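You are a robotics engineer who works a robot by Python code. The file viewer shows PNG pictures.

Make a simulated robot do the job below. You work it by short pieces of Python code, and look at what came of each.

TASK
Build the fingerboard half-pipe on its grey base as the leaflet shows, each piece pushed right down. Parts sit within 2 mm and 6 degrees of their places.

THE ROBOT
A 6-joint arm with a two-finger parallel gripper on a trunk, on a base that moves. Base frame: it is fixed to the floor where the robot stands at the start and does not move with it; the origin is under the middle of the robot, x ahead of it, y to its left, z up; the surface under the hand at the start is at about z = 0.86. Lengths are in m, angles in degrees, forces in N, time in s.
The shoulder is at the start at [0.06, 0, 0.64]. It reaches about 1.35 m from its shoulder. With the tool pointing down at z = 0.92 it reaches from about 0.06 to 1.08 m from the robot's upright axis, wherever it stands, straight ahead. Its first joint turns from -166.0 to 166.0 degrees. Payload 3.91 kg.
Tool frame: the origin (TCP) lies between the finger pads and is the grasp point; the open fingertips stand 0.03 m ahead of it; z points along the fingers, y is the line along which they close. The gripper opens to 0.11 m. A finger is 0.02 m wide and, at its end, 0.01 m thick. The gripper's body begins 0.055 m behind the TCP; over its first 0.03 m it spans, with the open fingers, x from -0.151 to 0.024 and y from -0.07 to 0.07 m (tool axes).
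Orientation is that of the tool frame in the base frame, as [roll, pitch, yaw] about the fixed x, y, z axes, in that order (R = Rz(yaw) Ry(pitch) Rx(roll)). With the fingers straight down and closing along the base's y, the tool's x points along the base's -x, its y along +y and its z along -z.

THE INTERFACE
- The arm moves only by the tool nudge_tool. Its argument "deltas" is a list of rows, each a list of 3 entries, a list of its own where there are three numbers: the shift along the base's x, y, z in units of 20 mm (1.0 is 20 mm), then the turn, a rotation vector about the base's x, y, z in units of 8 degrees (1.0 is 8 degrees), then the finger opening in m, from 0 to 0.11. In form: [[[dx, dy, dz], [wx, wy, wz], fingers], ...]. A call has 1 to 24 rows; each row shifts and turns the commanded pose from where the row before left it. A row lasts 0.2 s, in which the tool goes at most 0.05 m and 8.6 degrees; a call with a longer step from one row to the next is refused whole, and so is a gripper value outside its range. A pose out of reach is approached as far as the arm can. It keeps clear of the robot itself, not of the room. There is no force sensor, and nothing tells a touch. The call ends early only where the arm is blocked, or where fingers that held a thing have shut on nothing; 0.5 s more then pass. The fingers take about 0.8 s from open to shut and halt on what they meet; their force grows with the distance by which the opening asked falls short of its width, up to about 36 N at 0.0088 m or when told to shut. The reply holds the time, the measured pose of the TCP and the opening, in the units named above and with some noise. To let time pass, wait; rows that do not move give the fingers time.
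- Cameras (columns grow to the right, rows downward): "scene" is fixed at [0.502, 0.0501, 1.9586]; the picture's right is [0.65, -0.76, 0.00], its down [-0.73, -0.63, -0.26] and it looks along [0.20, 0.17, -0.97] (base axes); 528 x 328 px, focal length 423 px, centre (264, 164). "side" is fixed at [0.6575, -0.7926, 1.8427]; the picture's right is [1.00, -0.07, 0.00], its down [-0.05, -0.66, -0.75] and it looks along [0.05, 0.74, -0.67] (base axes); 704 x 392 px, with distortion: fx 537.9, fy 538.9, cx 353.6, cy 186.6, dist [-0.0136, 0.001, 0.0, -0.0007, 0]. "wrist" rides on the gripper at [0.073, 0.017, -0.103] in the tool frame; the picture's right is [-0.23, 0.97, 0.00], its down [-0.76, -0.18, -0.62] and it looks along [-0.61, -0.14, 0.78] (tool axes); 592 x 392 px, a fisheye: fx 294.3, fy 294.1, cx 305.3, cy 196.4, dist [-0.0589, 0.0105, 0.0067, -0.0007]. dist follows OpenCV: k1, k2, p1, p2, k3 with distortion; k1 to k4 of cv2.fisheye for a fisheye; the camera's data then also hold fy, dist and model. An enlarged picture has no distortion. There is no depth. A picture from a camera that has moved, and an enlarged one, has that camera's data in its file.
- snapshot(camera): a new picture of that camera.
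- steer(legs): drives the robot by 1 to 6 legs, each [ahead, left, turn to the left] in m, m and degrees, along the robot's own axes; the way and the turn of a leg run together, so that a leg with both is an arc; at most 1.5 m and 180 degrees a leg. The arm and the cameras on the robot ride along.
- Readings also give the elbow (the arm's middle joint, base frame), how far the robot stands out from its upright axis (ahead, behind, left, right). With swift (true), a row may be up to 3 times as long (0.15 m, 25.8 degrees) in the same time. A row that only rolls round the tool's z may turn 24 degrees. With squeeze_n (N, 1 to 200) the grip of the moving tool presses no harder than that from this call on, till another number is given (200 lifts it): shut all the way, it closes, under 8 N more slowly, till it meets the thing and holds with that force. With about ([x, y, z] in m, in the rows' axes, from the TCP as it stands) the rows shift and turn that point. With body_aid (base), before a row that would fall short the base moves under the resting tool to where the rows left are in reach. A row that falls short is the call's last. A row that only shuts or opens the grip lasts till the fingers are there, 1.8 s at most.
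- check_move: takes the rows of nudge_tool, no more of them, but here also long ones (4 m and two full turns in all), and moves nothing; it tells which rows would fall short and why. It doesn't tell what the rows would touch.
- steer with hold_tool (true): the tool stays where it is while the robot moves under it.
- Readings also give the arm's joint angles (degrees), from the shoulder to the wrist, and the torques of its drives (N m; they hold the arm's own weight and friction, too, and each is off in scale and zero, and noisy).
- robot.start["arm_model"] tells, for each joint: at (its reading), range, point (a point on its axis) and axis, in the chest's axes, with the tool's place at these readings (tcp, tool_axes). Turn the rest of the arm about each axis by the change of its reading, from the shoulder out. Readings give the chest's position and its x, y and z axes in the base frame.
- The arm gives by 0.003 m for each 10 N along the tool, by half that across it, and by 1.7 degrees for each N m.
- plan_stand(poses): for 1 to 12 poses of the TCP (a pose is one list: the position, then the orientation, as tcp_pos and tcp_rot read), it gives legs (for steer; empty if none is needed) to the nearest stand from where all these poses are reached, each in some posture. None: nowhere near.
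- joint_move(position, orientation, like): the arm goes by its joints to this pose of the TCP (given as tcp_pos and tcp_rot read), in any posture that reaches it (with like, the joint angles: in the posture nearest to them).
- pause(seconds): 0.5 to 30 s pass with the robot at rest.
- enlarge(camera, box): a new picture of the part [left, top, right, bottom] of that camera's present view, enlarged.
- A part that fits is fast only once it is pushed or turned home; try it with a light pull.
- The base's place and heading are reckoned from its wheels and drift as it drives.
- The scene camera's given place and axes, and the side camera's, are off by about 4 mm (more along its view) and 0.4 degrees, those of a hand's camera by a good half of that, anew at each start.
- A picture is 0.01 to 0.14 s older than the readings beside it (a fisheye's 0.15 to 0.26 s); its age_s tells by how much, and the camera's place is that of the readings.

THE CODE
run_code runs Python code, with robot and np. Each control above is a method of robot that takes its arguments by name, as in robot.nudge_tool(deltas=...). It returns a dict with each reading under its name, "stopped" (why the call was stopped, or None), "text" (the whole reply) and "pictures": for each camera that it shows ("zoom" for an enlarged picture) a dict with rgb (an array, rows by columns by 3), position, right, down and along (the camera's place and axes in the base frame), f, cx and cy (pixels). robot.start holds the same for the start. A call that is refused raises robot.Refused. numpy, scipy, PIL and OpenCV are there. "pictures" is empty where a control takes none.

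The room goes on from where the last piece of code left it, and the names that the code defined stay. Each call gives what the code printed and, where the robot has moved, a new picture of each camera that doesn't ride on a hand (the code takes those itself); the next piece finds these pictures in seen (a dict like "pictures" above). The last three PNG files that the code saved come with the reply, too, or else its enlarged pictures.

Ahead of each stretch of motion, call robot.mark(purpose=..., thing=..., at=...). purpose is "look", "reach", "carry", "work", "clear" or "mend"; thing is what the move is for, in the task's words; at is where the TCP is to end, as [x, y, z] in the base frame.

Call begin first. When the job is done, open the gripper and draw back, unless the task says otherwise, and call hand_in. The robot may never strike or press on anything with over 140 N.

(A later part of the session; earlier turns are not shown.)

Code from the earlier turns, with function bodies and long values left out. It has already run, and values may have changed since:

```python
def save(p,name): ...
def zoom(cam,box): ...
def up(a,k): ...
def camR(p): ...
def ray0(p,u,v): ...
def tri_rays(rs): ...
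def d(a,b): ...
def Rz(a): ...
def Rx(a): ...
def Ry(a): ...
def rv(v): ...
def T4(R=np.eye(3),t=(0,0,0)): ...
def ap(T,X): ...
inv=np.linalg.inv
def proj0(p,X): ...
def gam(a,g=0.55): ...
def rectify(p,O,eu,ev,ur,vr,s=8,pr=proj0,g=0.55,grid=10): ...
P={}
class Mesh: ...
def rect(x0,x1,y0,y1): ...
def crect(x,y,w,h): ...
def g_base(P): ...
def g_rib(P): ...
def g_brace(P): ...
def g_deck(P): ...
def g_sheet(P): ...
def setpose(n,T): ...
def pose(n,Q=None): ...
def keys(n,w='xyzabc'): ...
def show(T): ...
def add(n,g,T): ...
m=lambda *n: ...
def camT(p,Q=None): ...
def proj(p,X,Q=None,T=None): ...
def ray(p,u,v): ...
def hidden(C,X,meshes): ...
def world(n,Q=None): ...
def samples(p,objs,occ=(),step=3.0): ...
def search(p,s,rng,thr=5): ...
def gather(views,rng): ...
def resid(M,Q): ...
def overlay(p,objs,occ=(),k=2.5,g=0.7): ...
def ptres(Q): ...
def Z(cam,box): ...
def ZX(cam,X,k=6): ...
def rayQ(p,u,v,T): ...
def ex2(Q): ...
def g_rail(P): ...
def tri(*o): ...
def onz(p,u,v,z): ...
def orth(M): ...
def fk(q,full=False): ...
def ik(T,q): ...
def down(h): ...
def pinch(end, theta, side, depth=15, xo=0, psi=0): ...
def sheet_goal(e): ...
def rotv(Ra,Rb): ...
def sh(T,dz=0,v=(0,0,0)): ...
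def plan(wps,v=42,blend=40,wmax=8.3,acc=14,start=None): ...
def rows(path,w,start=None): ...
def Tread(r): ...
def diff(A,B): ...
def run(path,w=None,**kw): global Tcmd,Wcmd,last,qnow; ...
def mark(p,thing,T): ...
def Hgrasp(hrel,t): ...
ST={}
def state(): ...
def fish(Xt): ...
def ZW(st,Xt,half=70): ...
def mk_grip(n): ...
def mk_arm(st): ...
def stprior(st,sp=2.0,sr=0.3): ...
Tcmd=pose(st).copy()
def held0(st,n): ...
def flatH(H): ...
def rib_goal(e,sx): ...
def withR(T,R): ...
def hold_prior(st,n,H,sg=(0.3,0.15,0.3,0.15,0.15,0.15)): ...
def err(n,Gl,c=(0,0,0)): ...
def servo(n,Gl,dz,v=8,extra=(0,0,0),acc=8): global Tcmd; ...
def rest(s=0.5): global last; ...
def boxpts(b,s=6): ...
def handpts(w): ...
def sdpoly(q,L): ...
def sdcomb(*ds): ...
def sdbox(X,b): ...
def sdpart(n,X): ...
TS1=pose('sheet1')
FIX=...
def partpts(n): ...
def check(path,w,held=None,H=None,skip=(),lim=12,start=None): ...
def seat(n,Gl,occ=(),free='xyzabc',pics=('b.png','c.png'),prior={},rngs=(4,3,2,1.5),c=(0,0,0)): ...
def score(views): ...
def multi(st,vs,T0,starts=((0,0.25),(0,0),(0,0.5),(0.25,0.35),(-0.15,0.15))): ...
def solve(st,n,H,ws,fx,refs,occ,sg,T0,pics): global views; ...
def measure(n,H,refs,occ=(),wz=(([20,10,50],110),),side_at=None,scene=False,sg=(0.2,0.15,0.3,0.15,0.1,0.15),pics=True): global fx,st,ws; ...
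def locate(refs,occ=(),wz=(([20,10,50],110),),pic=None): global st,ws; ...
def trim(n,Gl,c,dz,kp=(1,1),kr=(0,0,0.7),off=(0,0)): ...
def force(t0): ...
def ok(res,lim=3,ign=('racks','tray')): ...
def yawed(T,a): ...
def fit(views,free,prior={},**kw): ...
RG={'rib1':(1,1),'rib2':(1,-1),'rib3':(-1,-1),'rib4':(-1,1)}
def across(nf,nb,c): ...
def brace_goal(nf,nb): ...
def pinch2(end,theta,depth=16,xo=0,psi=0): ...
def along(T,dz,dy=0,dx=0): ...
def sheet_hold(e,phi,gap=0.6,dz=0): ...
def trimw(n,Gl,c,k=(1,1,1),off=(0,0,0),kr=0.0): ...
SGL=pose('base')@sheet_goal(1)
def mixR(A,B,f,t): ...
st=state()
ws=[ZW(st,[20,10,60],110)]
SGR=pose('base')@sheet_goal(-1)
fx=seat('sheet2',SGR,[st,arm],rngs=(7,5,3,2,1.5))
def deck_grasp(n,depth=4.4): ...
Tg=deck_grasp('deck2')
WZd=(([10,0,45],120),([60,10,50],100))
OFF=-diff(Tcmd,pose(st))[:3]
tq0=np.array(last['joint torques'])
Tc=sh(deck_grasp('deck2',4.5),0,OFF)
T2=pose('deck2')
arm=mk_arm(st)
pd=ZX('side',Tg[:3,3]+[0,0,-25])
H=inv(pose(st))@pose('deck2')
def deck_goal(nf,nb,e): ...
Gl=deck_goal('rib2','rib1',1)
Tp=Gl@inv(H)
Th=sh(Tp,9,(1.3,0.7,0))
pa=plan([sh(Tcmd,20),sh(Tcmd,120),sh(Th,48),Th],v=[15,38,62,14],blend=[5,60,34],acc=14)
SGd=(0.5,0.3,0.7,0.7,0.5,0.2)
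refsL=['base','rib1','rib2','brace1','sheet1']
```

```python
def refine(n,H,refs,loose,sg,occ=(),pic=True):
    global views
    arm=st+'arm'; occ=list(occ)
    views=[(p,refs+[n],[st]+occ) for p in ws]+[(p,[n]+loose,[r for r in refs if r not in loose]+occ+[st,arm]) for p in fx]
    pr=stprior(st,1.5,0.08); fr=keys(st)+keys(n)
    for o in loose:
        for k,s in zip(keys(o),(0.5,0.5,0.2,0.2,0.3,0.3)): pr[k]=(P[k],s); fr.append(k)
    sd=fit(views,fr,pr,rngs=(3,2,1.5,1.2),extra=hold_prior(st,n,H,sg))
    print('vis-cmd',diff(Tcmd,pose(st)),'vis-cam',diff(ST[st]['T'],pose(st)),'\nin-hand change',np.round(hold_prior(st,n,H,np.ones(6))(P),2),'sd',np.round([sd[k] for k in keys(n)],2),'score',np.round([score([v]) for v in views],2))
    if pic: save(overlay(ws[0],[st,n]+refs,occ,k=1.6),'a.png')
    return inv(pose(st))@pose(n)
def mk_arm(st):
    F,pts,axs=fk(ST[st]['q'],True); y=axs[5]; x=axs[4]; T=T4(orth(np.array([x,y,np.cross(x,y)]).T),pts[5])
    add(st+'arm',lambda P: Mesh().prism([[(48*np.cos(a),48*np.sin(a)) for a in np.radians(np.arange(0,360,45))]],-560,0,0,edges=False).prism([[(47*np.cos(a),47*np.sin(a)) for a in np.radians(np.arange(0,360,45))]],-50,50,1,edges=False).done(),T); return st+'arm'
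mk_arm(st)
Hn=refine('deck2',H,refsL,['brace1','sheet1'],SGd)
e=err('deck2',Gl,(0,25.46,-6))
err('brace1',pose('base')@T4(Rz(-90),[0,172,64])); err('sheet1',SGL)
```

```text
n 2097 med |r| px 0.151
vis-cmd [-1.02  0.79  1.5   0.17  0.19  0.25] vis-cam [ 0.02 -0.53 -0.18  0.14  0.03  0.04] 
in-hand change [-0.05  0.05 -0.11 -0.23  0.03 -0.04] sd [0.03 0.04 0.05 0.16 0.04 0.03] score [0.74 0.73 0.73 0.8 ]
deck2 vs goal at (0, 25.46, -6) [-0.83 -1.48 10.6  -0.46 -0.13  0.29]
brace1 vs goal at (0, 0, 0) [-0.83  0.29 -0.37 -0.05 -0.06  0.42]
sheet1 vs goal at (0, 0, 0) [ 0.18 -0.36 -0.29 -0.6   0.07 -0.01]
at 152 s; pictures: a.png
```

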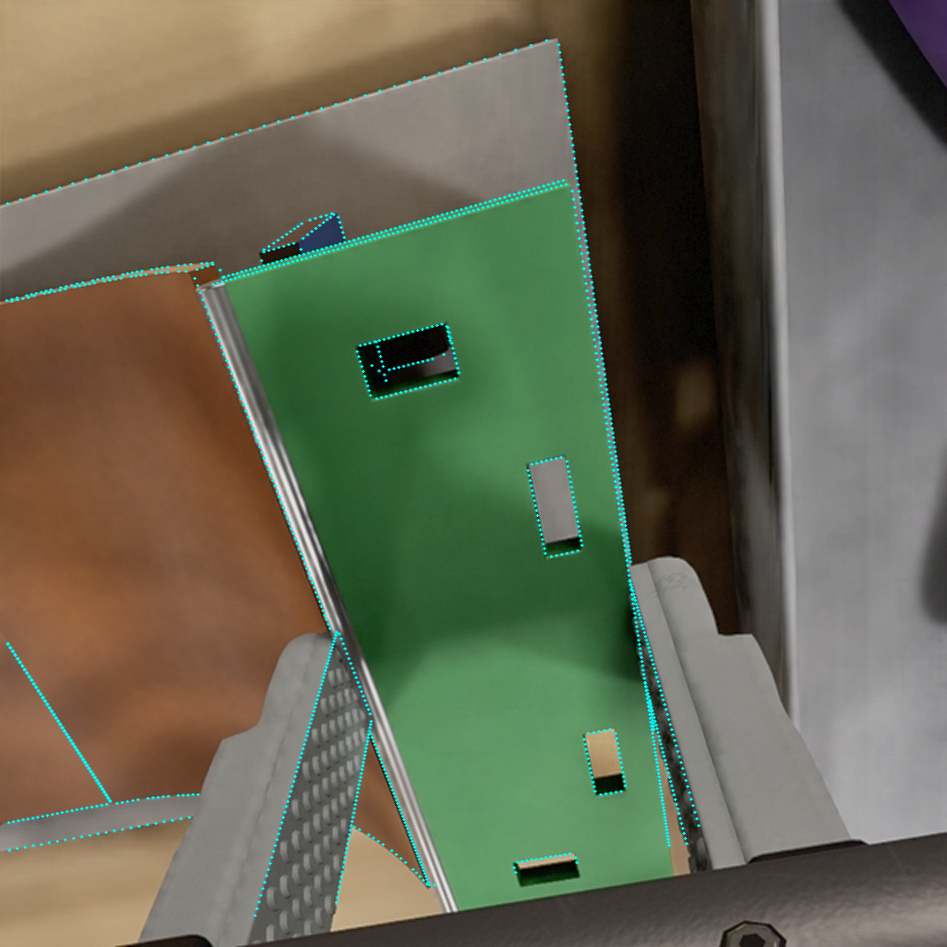

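```python
H=Hn
T1=trim('deck2',Gl,(0,25.46,-6),7.1,kp=(0.9,0.8),kr=(0,0,0.5))
run([sh(T1,1.5),T1]); rest()
measure('deck2',H,refsL,wz=WZd,scene=True,sg=SGd,pics=False); e=err('deck2',Gl,(0,25.46,-6))
Hn=refine('deck2',H,refsL,['brace1','sheet1'],SGd)
e=err('deck2',Gl,(0,25.46,-6))
p=ZW(st,ap(Hn,[50,25.46,-4]),22); save(overlay(p,['deck2','rib2'],[st],k=1.6,g=0.45),'b.png')
```

```text
rows 2 t 152.7 read-cmd [-1.58  0.41  3.84  0.06  0.39 -0.11] w 0.0497 tq [0.27, -47.11, -0.16, -19.53, 0.4, 0.1, -0.05]
t 153.2 read-cmd [-1.58  0.41  3.74  0.06  0.39 -0.11] w 0.0497 tq [-0.07, -47.19, -0.37, -19.96, 0.43, 0.25, 0.08]
st45 cam-cmd [ 0.43  0.37  2.89  0.03  0.3  -0.13]
scores [0.73 0.73 0.73 0.78 0.73]
n 1396 med |r| px 0.121
vis-cmd [-0.72  0.06  2.13  0.13  0.24 -0.11] vis-cam [-1.15 -0.31 -0.76  0.1  -0.06  0.02] 
in-hand change [-0.01  0.03  0.03 -0.02  0.01 -0.03] sd [0.03 0.03 0.04 0.15 0.04 0.02] score [0.76 0.76 0.88 0.78]
deck2 vs goal at (0, 25.46, -6) [-0.04  0.48  7.7  -0.46 -0.21 -0.19]
n 1928 med |r| px 0.127
vis-cmd [-0.71  0.08  2.1   0.12  0.24 -0.1 ] vis-cam [-1.14 -0.29 -0.79  0.09 -0.06  0.03] 
in-hand change [-0.    0.03  0.02 -0.04  0.01 -0.03] sd [0.03 0.05 0.06 0.16 0.04 0.03] score [0.76 0.76 0.7  0.8 ]
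deck2 vs goal at (0, 25.46, -6) [-0.05  0.47  7.68 -0.47 -0.22 -0.18]
at 153 s; pictures: scene, side, a.png, b.png
```

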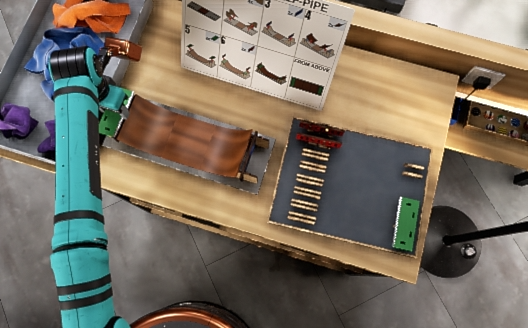

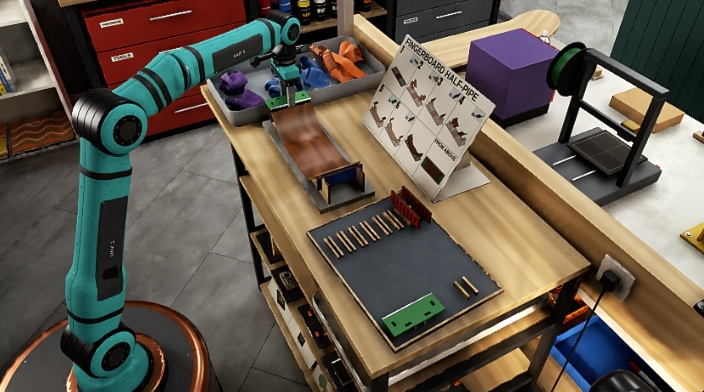

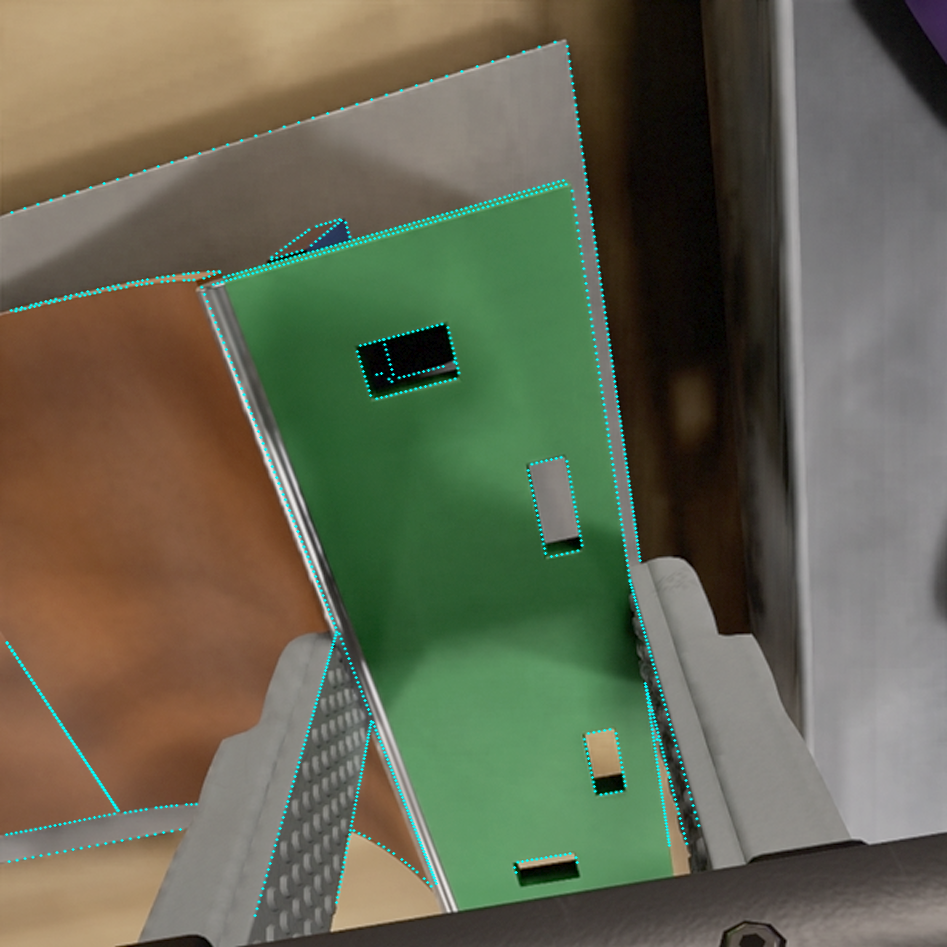

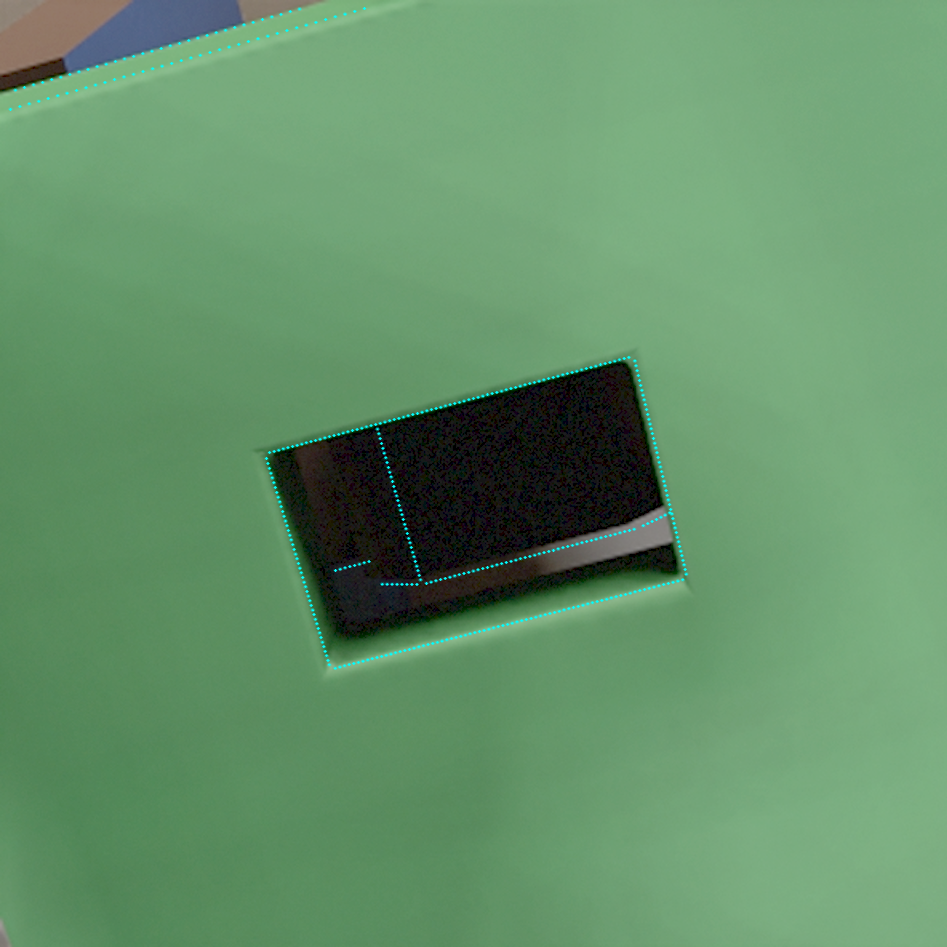

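```python
tq0=np.array(last['joint torques'])
T1=trim('deck2',Gl,(0,25.46,-6),0,kp=(0,0.25),kr=(0,0,0))
run([sh(T1,z) for z in(6.7,5.5,4,2.5)])
if force(tq0)<3:
    mark('work','first green deck',Tp)
    run([sh(T1,z) for z in(0.8,-1,-2,-2)]); force(tq0)
else: rest()
measure('deck2',H,refsL,wz=WZd,scene=True,sg=SGd); e=err('deck2',Gl,(0,25.46,-6))
```

```text
rows 4 t 154.5 read-cmd [-0.03  0.7   2.82  0.1   0.29 -0.11] w 0.0497 tq [-0.63, -47.39, -0.44, -19.57, 0.25, 0.2, 0.03]
push N 0.1
rows 4 t 155.6 read-cmd [-1.33  1.2   6.72 -0.46 -0.16  0.1 ] w 0.0497 tq [-0.02, -40.33, 0.06, -15.64, 0.41, 0.17, 0.07]
push N 8.5
st46 cam-cmd [ 0.36 -0.91  6.3  -0.45 -0.26 -0.06]
scores [0.61 0.61 0.61 0.71 0.61]
n 1304 med |r| px 0.157
vis-cmd [-0.99 -2.17  7.32  0.87 -0.07  0.07] vis-cam [-1.36 -1.27  1.02  1.32  0.19  0.13] 
in-hand change [-0.13  0.16  1.15  0.44  0.42 -0.06] sd [0.03 0.03 0.05 0.2  0.06 0.03] score [0.67 0.67 0.78 0.4 ]
deck2 vs goal at (0, 25.46, -6) [ 0.73  1.95  2.1  -0.56 -0.04  0.02]
at 156 s; pictures: scene, side, a.png, b.png, c.png
```

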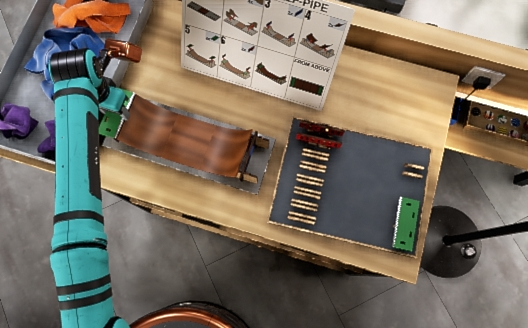

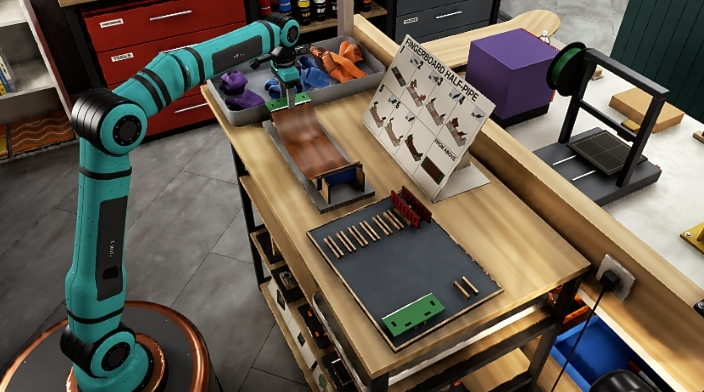

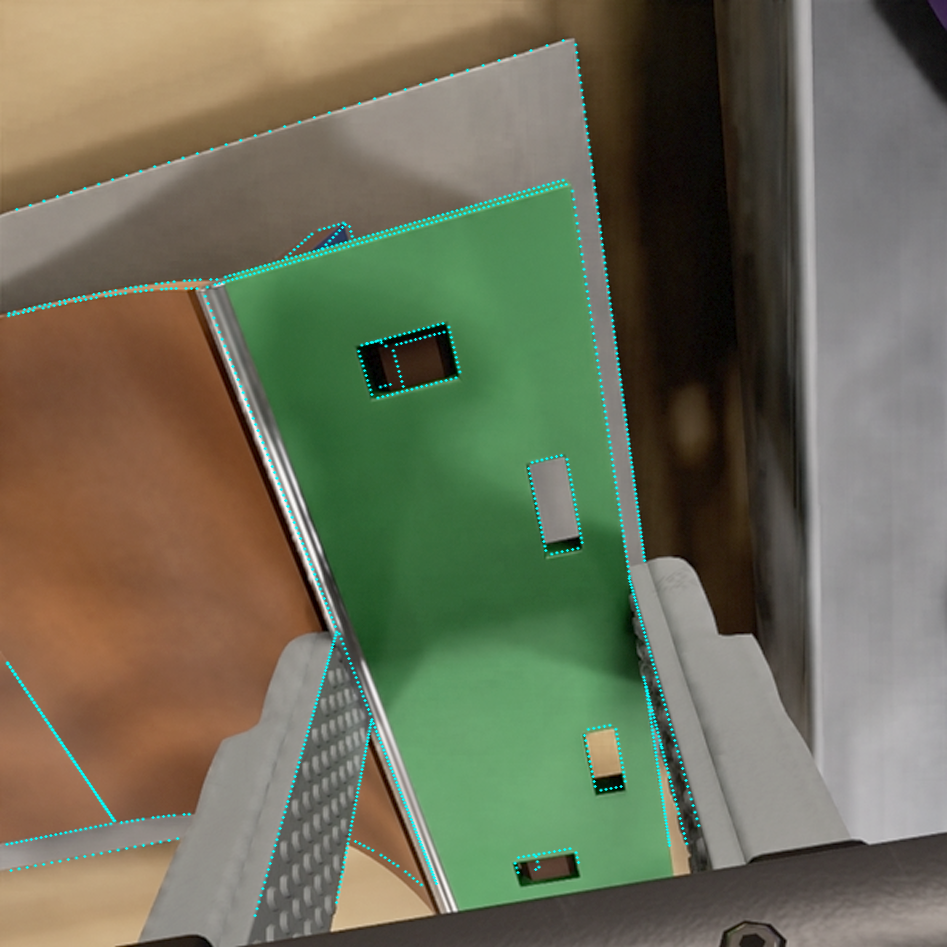

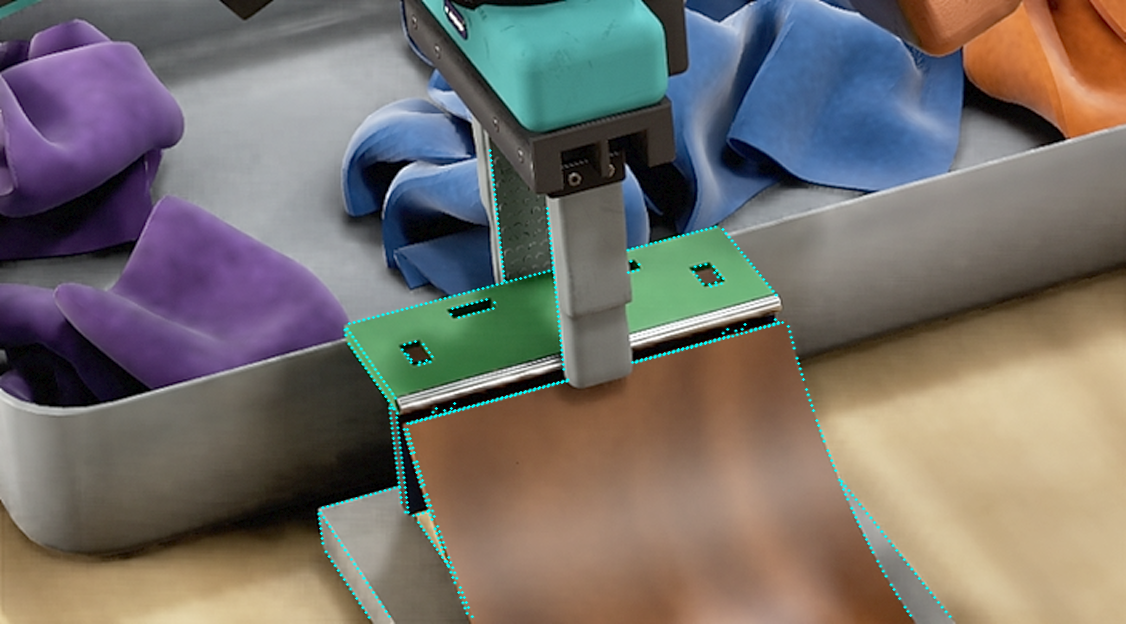

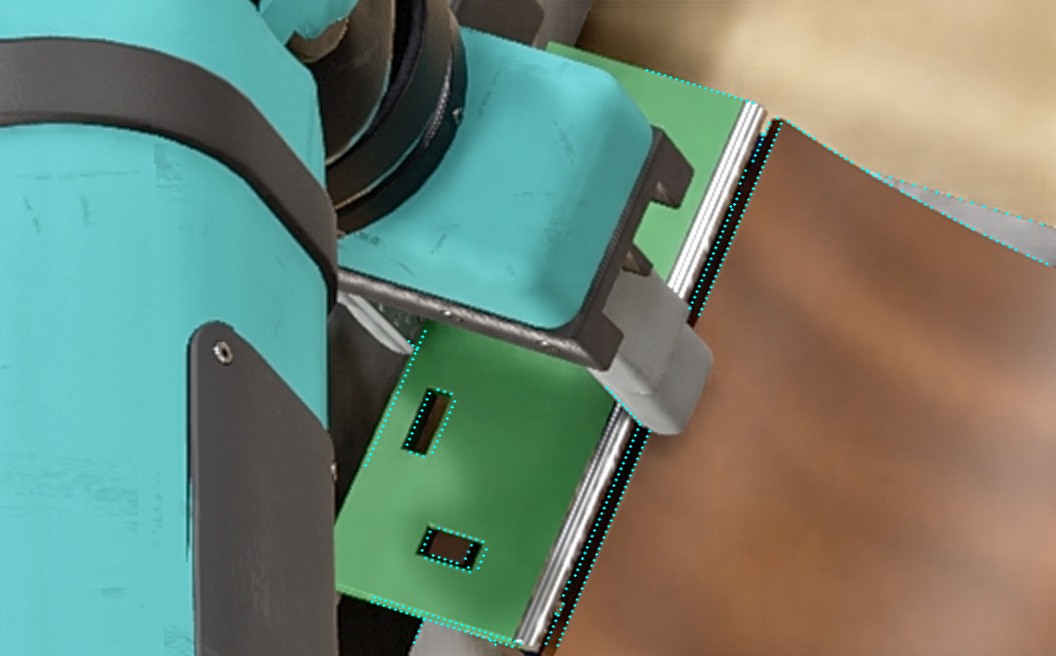

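```python
mark('clear','first green deck',sh(T1,14))
run([sh(T1,1.7),sh(T1,1.8),sh(T1,1.8),sh(T1,6),sh(T1,12)],[0,0,60,60,60])
setpose('deck2',Gl)
st=state(); P[st+'.w']+=1; setpose(st,sh(Tcmd,0,(-0.8,0.2,1.5))); arm=mk_arm(st)
fx=seat('deck2',Gl,[st,arm],rngs=(6,4,3,2,1.5),c=(0,25.46,-6))
print(score([(p,['deck2'],[st,arm]) for p in fx]))
p=ZW(st,[40,0,40],45); save(gam(up(p['rgb'],1.6),0.7),'a.png')
```

```text
rows 5 t 157.3 read-cmd [-0.53  0.9   2.42 -0.03  0.35 -0.21] w 0.0595 tq [-0.32, -46.77, -0.82, -19.9, 0.3, 0.3, -0.03]
st47 cam-cmd [-0.87  1.27  2.55 -0.05  0.31 -0.02]
n 314 med |r| px 0.112
deck2 vs goal at (0, 25.46, -6) [ 0.12  0.11  0.    0.03 -0.08 -0.  ]
0.8532948898816302
at 157 s; pictures: scene, side, b.png, c.png, a.png
```

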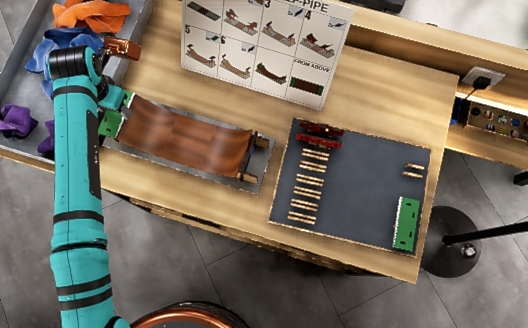

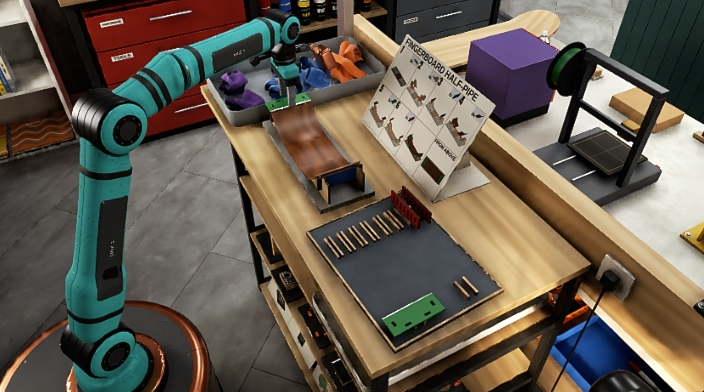

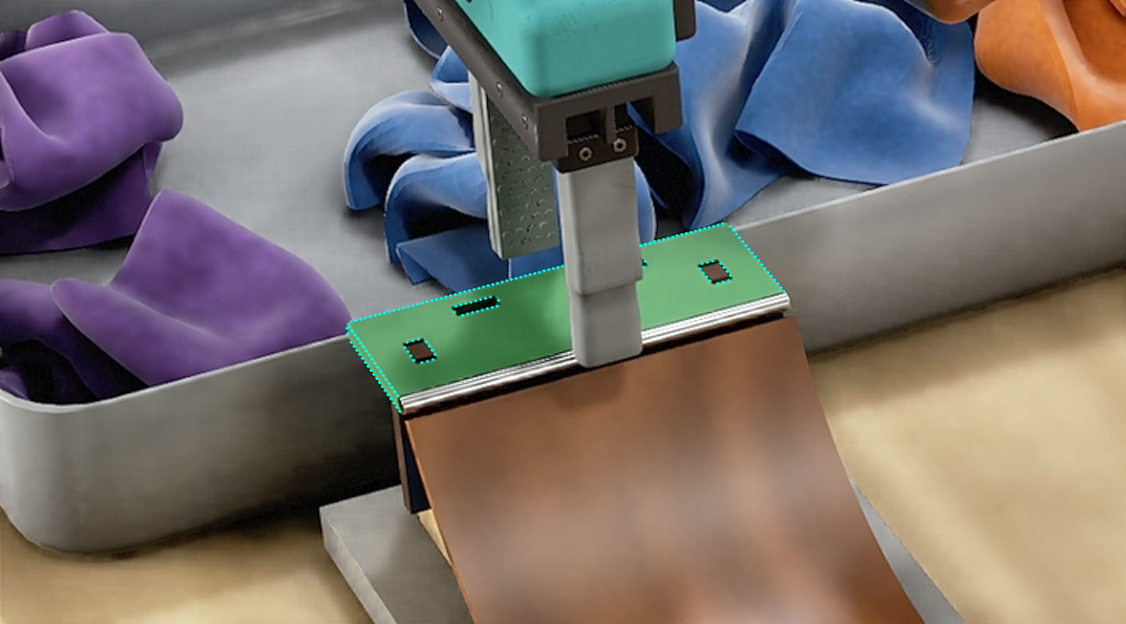

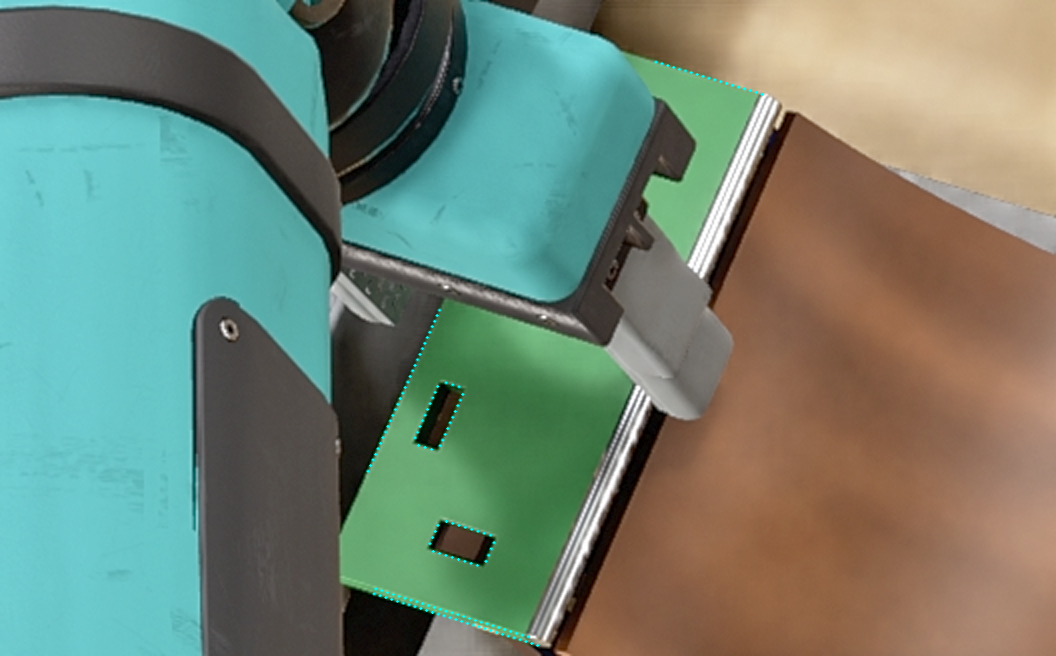

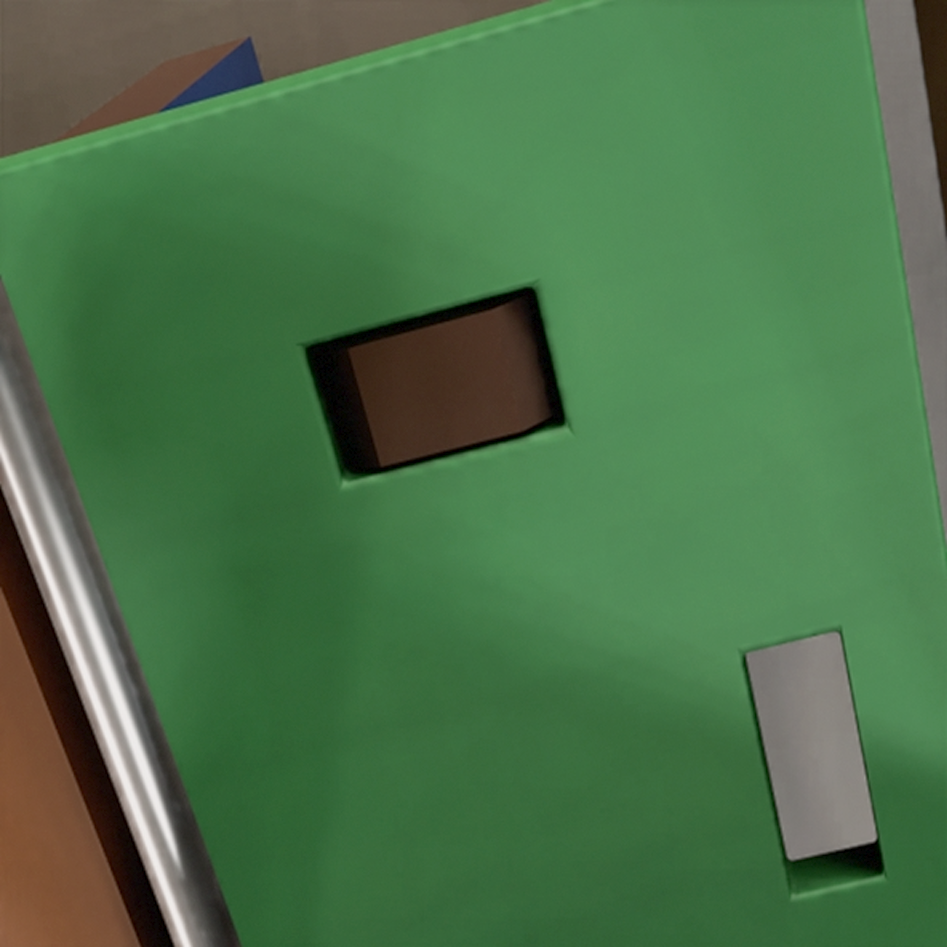

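```python
T2=pose('deck1'); seat('deck1',T2,[],free='xyzc',pics=())
for n in('rib3','rib4'): seat(n,rib_goal(*RG[n]),[st,arm],pics=(),c=(0,23,64))
seat('brace2',pose('base')@T4(Rz(90),[0,-172,64]),[st,arm],pics=()); seat('sheet2',SGR,[st,arm],pics=())
Tg=deck_grasp('deck1'); OFF=np.array([1.0,0.5,-1.4]); Tpre=sh(Tg,16,OFF)
pa=plan([sh(Tcmd,50),sh(Tpre,95),Tpre],v=[30,58,24],blend=[30,50],acc=14)
w=68
ok(check(pa,w,lim=20),6)
mark('reach','second green deck',Tg)
run(pa,w,swift=True); rest()
T2=pose('deck1')
locate(['deck1'],wz=WZd); arm=mk_arm(st)
pd=ZX('side',Tg[:3,3]+[0,0,-10])
fit([(q,['deck1'],[st]) for q in ws]+[(pd,[st,'deck1'],[])],keys(st)+keys('deck1','xyc'),stprior(st,1.5,0.1),rngs=(3,2,1.5))
err('deck1',T2); print(diff(Tcmd,pose(st)))
save(overlay(ws[0],[st,'deck1'],k=1.6),'a.png'); save(overlay(pd,[st,'deck1'],k=1.6),'b.png')
```

```text
n 419 med |r| px 0.13
deck1 vs goal at (0, 0, 0) [ 0.09  1.17 -0.11  0.    0.   -0.17]
n 225 med |r| px 0.151
rib3 vs goal at (0, 23, 64) [ 0.02 -0.27 -0.11  0.08  0.02  0.08]
n 223 med |r| px 0.17
rib4 vs goal at (0, 23, 64) [-0.09 -0.27 -0.03  0.11  0.03  0.18]
n 609 med |r| px 0.095
brace2 vs goal at (0, 0, 0) [ 0.06 -0.22 -0.49  0.   -0.06 -0.01]
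n 716 med |r| px 0.105
sheet2 vs goal at (0, 0, 0) [ 0.29  0.48 -0.16  0.28  0.02 -0.01]
23 rows; joints [-51.   8.   0.  72.  -0.  79. -37.] [10. 19.  0. 86.  0. 90. 28.]
   ('fingers', 'sheet1') {0: 14.2}
   ('fingers', 'deck2') {0: 10.5}
   ('fingers', 'deck1') {21: 18.1, 22: 12.6}
rows 23 t 163.1 read-cmd [ 0.49  0.9   1.71  0.   -0.22 -0.28] w 0.0679 tq [-0.81, -46.91, -0.68, -19.78, 0.38, 0.21, 0.0]
t 163.6 read-cmd [ 0.49  1.    1.71  0.   -0.22 -0.28] w 0.0679 tq [0.11, -47.39, -1.01, -19.19, 0.49, 0.25, 0.03]
st48 cam-cmd [ 0.43  1.09  2.31  0.13 -0.28 -0.25]
scores [0.38 0.38 0.38 0.38 0.38]
vis-cmd [-0.32 -2.14  0.68  0.03 -0.36 -0.21] vis-cam [-0.75 -3.23 -1.64 -0.1  -0.08  0.04]
n 545 med |r| px 0.105
deck1 vs goal at (0, 0, 0) [0.09 0.04 0.   0.   0.   0.  ]
[-0.23 -2.12  0.7   0.11 -0.31 -0.22]
at 164 s; pictures: scene, side, a.png, b.png
```

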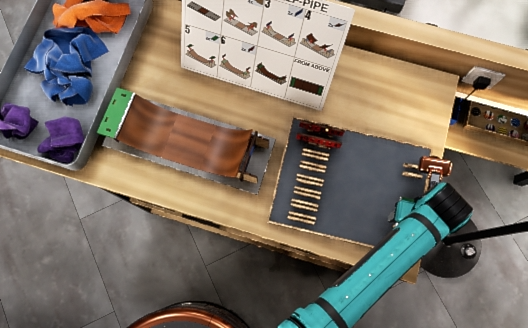

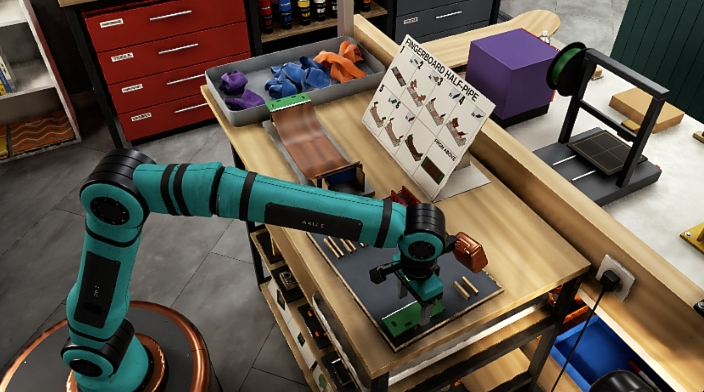

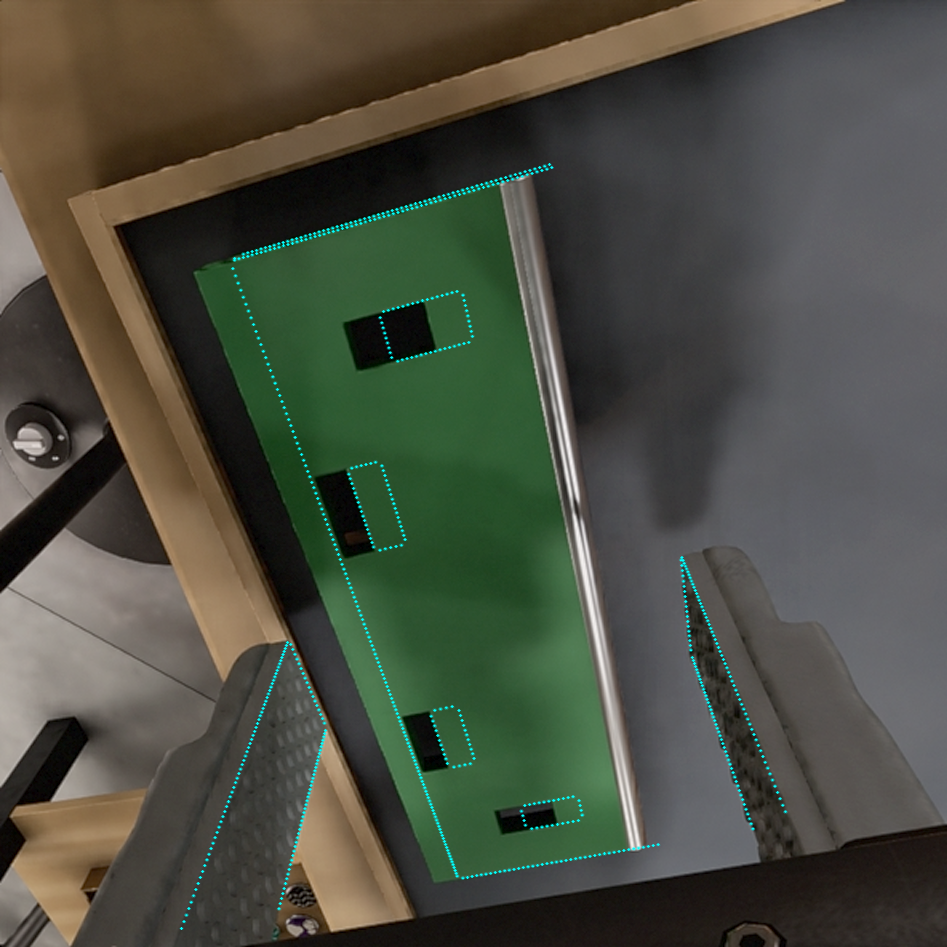

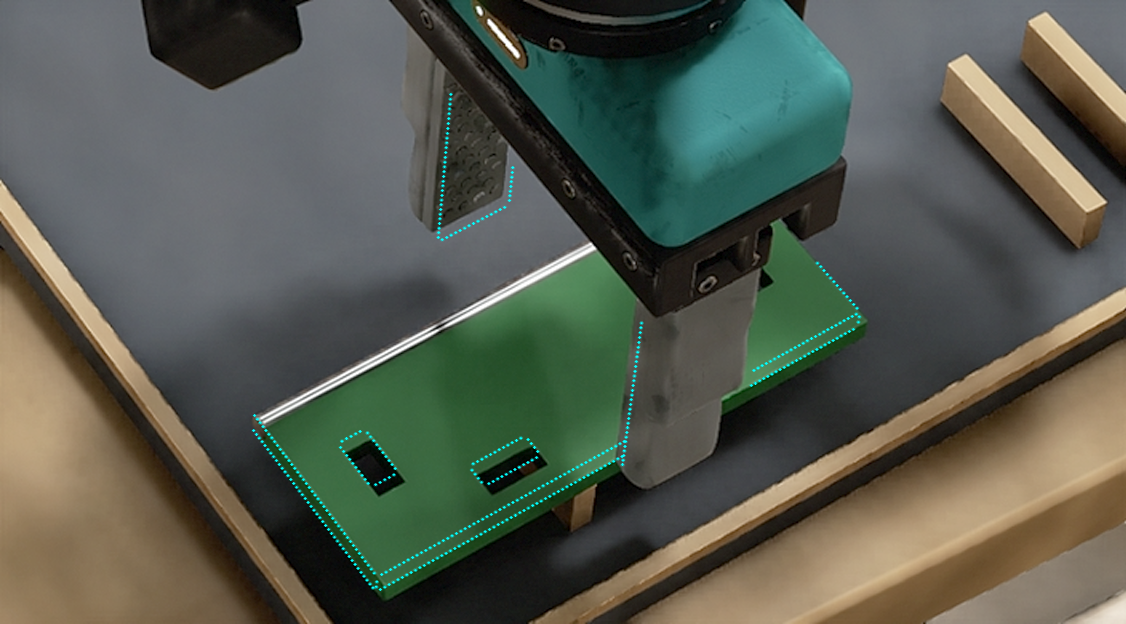

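```python
def grid(n,vs,T0,dxs,dys,free='xyc'):
    best=(-1,None)
    for dx in dxs:
        for dy in dys:
            setpose(n,T0@T4(np.eye(3),[dx,dy,0])); fit(vs,keys(n,free),rngs=(4,3,2,1.5),verbose=False); s=score(vs)
            if s>best[0]: best=(s,pose(n))
    setpose(n,best[1]); print(n,'score',round(best[0],2))
D10=T4(Rz(27.56),[840.62,-158.65,886.18])
grid('deck1',[(pd,['deck1'],[st])],D10,(0,),(-6,-4,-2,0)); err('deck1',D10)
setpose(st,sh(Tcmd,0,(-1,0,1.2)))
multi(st,[(q,['deck1'],[st]) for q in ws],pose(st))
fit([(q,['deck1'],[st]) for q in ws]+[(pd,[st,'deck1'],[])],keys(st)+keys('deck1','xyc'),stprior(st,1.5,0.1),rngs=(3,2,1.5))
err('deck1',D10); print(diff(Tcmd,pose(st)))
save(overlay(ws[0],[st,'deck1'],k=1.6),'a.png'); save(overlay(pd,[st,'deck1'],k=1.6),'b.png')
pr=ZX('scene',pose('rail1')[:3,3])
for n in('rail1','rail2'):
    T=pose(n); grid(n,[(pr,[n],[])],T,(-2,0,2),(-4,-2,0)); err(n,T)
save(overlay(pr,['rail1','rail2'],k=2),'c.png')
# when did it shift? deck 1 in the side picture taken with the first deck in the grip
print([ (k,np.round(diff(ST[k]['T'],ST[k]['vis']),1)) for k in('st42','st43')])
```

```text
deck1 score 0.93
deck1 vs goal at (0, 0, 0) [ 0.17 -1.68  0.    0.    0.   -0.18]
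scores [0.88 0.88 0.88 0.88 0.88]
n 972 med |r| px 0.104
deck1 vs goal at (0, 0, 0) [ 0.19 -1.7   0.    0.    0.   -0.19]
[-1.51  0.43  0.76  0.2  -0.21 -0.25]
rail1 score 0.9
rail1 vs goal at (0, 0, 0) [ 0.41 -2.3   0.    0.    0.   -0.06]
rail2 score 0.89
rail2 vs goal at (0, 0, 0) [ 0.42 -2.46  0.    0.    0.   -0.06]
[('st42', array([ 0.3, -1.2,  0.5,  0.2, -0. ,  0. ])), ('st43', array([-2.3,  0.3, -0.4,  0.1, -0. ,  0. ]))]
at 164 s; pictures: a.png, b.png, c.png
```

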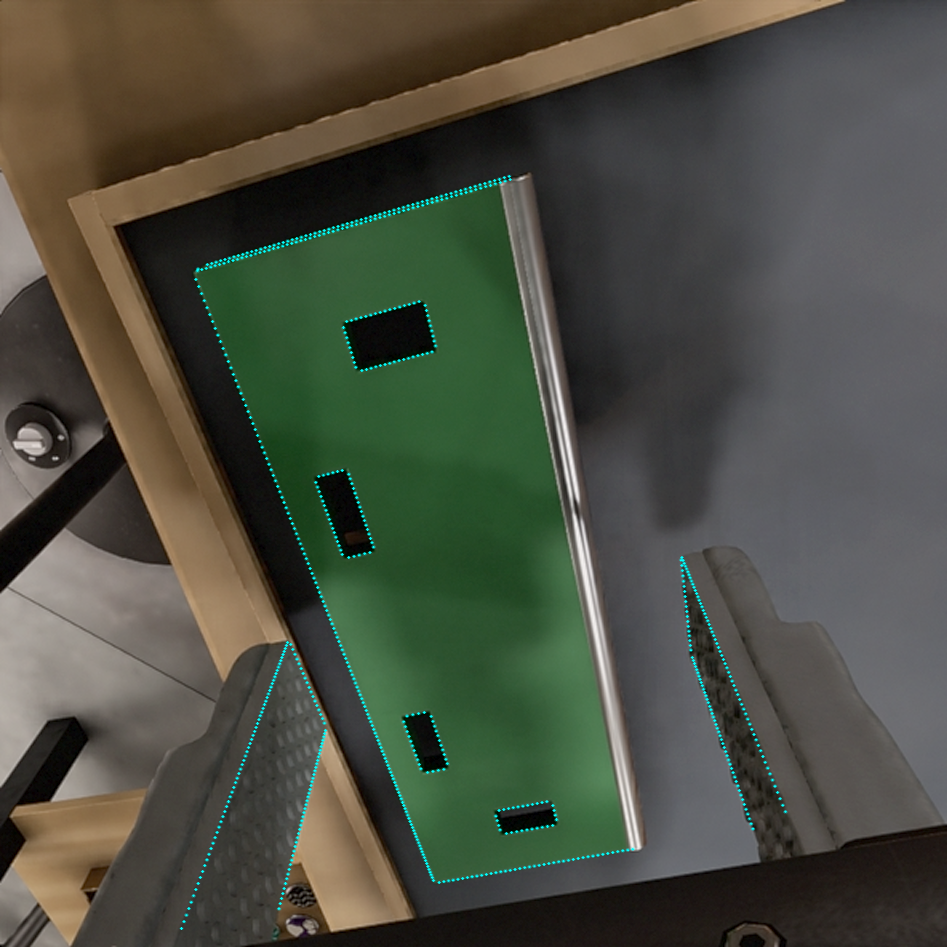

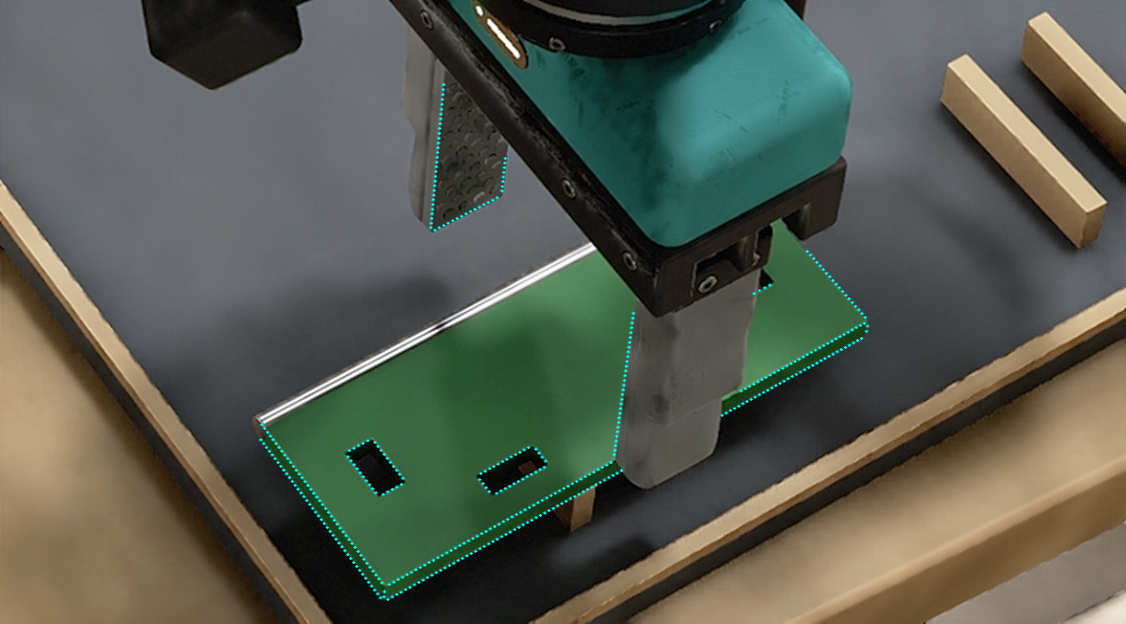

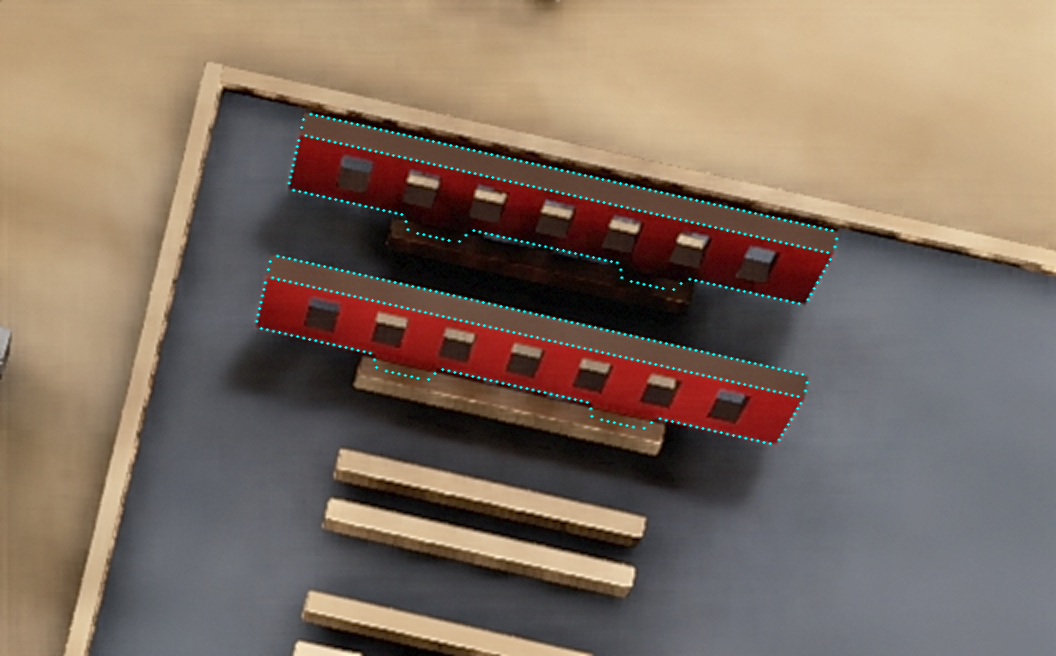

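```python
TS1=TS1@T4(np.eye(3),[0.3,-2,0])
for k in('tray','rimR','racks'): FIX[k]=(TS1,FIX[k][1])
OFF=-diff(Tcmd,pose(st))[:3]
tq0=np.array(last['joint torques'])
Tc=yawed(sh(deck_grasp('deck1',3.9),0,OFF),0.1)
pa=plan([Tc],v=9,acc=6); run(pa+[Tc,Tc],[68]*len(pa)+[64,64]); force(tq0)
locate(['deck1'],wz=WZd); pd=ZX('side',Tg[:3,3]+[0,0,-25])
fit([(q,['deck1'],[st]) for q in ws]+[(pd,[st],['deck1'])],keys(st),stprior(st,1.5,0.1),rngs=(3,2,1.5))
print(show(inv(pose('deck1'))@pose(st)))
save(overlay(ws[0],[st,'deck1'],k=1.6),'a.png'); save(overlay(pd,[st,'deck1'],k=1.6),'b.png')
```

```text
rows 6 t 165.1 read-cmd [-1.41  1.04  2.28  0.09 -0.18  0.13] w 0.0637 tq [0.33, -46.91, -0.28, -19.63, 0.49, 0.24, -0.03]
push N 0.1
st49 cam-cmd [-1.26  1.77  1.97  0.1  -0.2   0.13]
scores [0.63 0.63 0.86 0.63 0.63]
vis-cmd [-2.22  0.04  1.06  0.16 -0.23  0.12] vis-cam [-0.96 -1.73 -0.91  0.07 -0.03 -0.01]
n 603 med |r| px 0.127
[  -0.79   25.39   26.32 -179.99    0.27 -179.79]
at 165 s; pictures: scene, side, a.png, b.png
```

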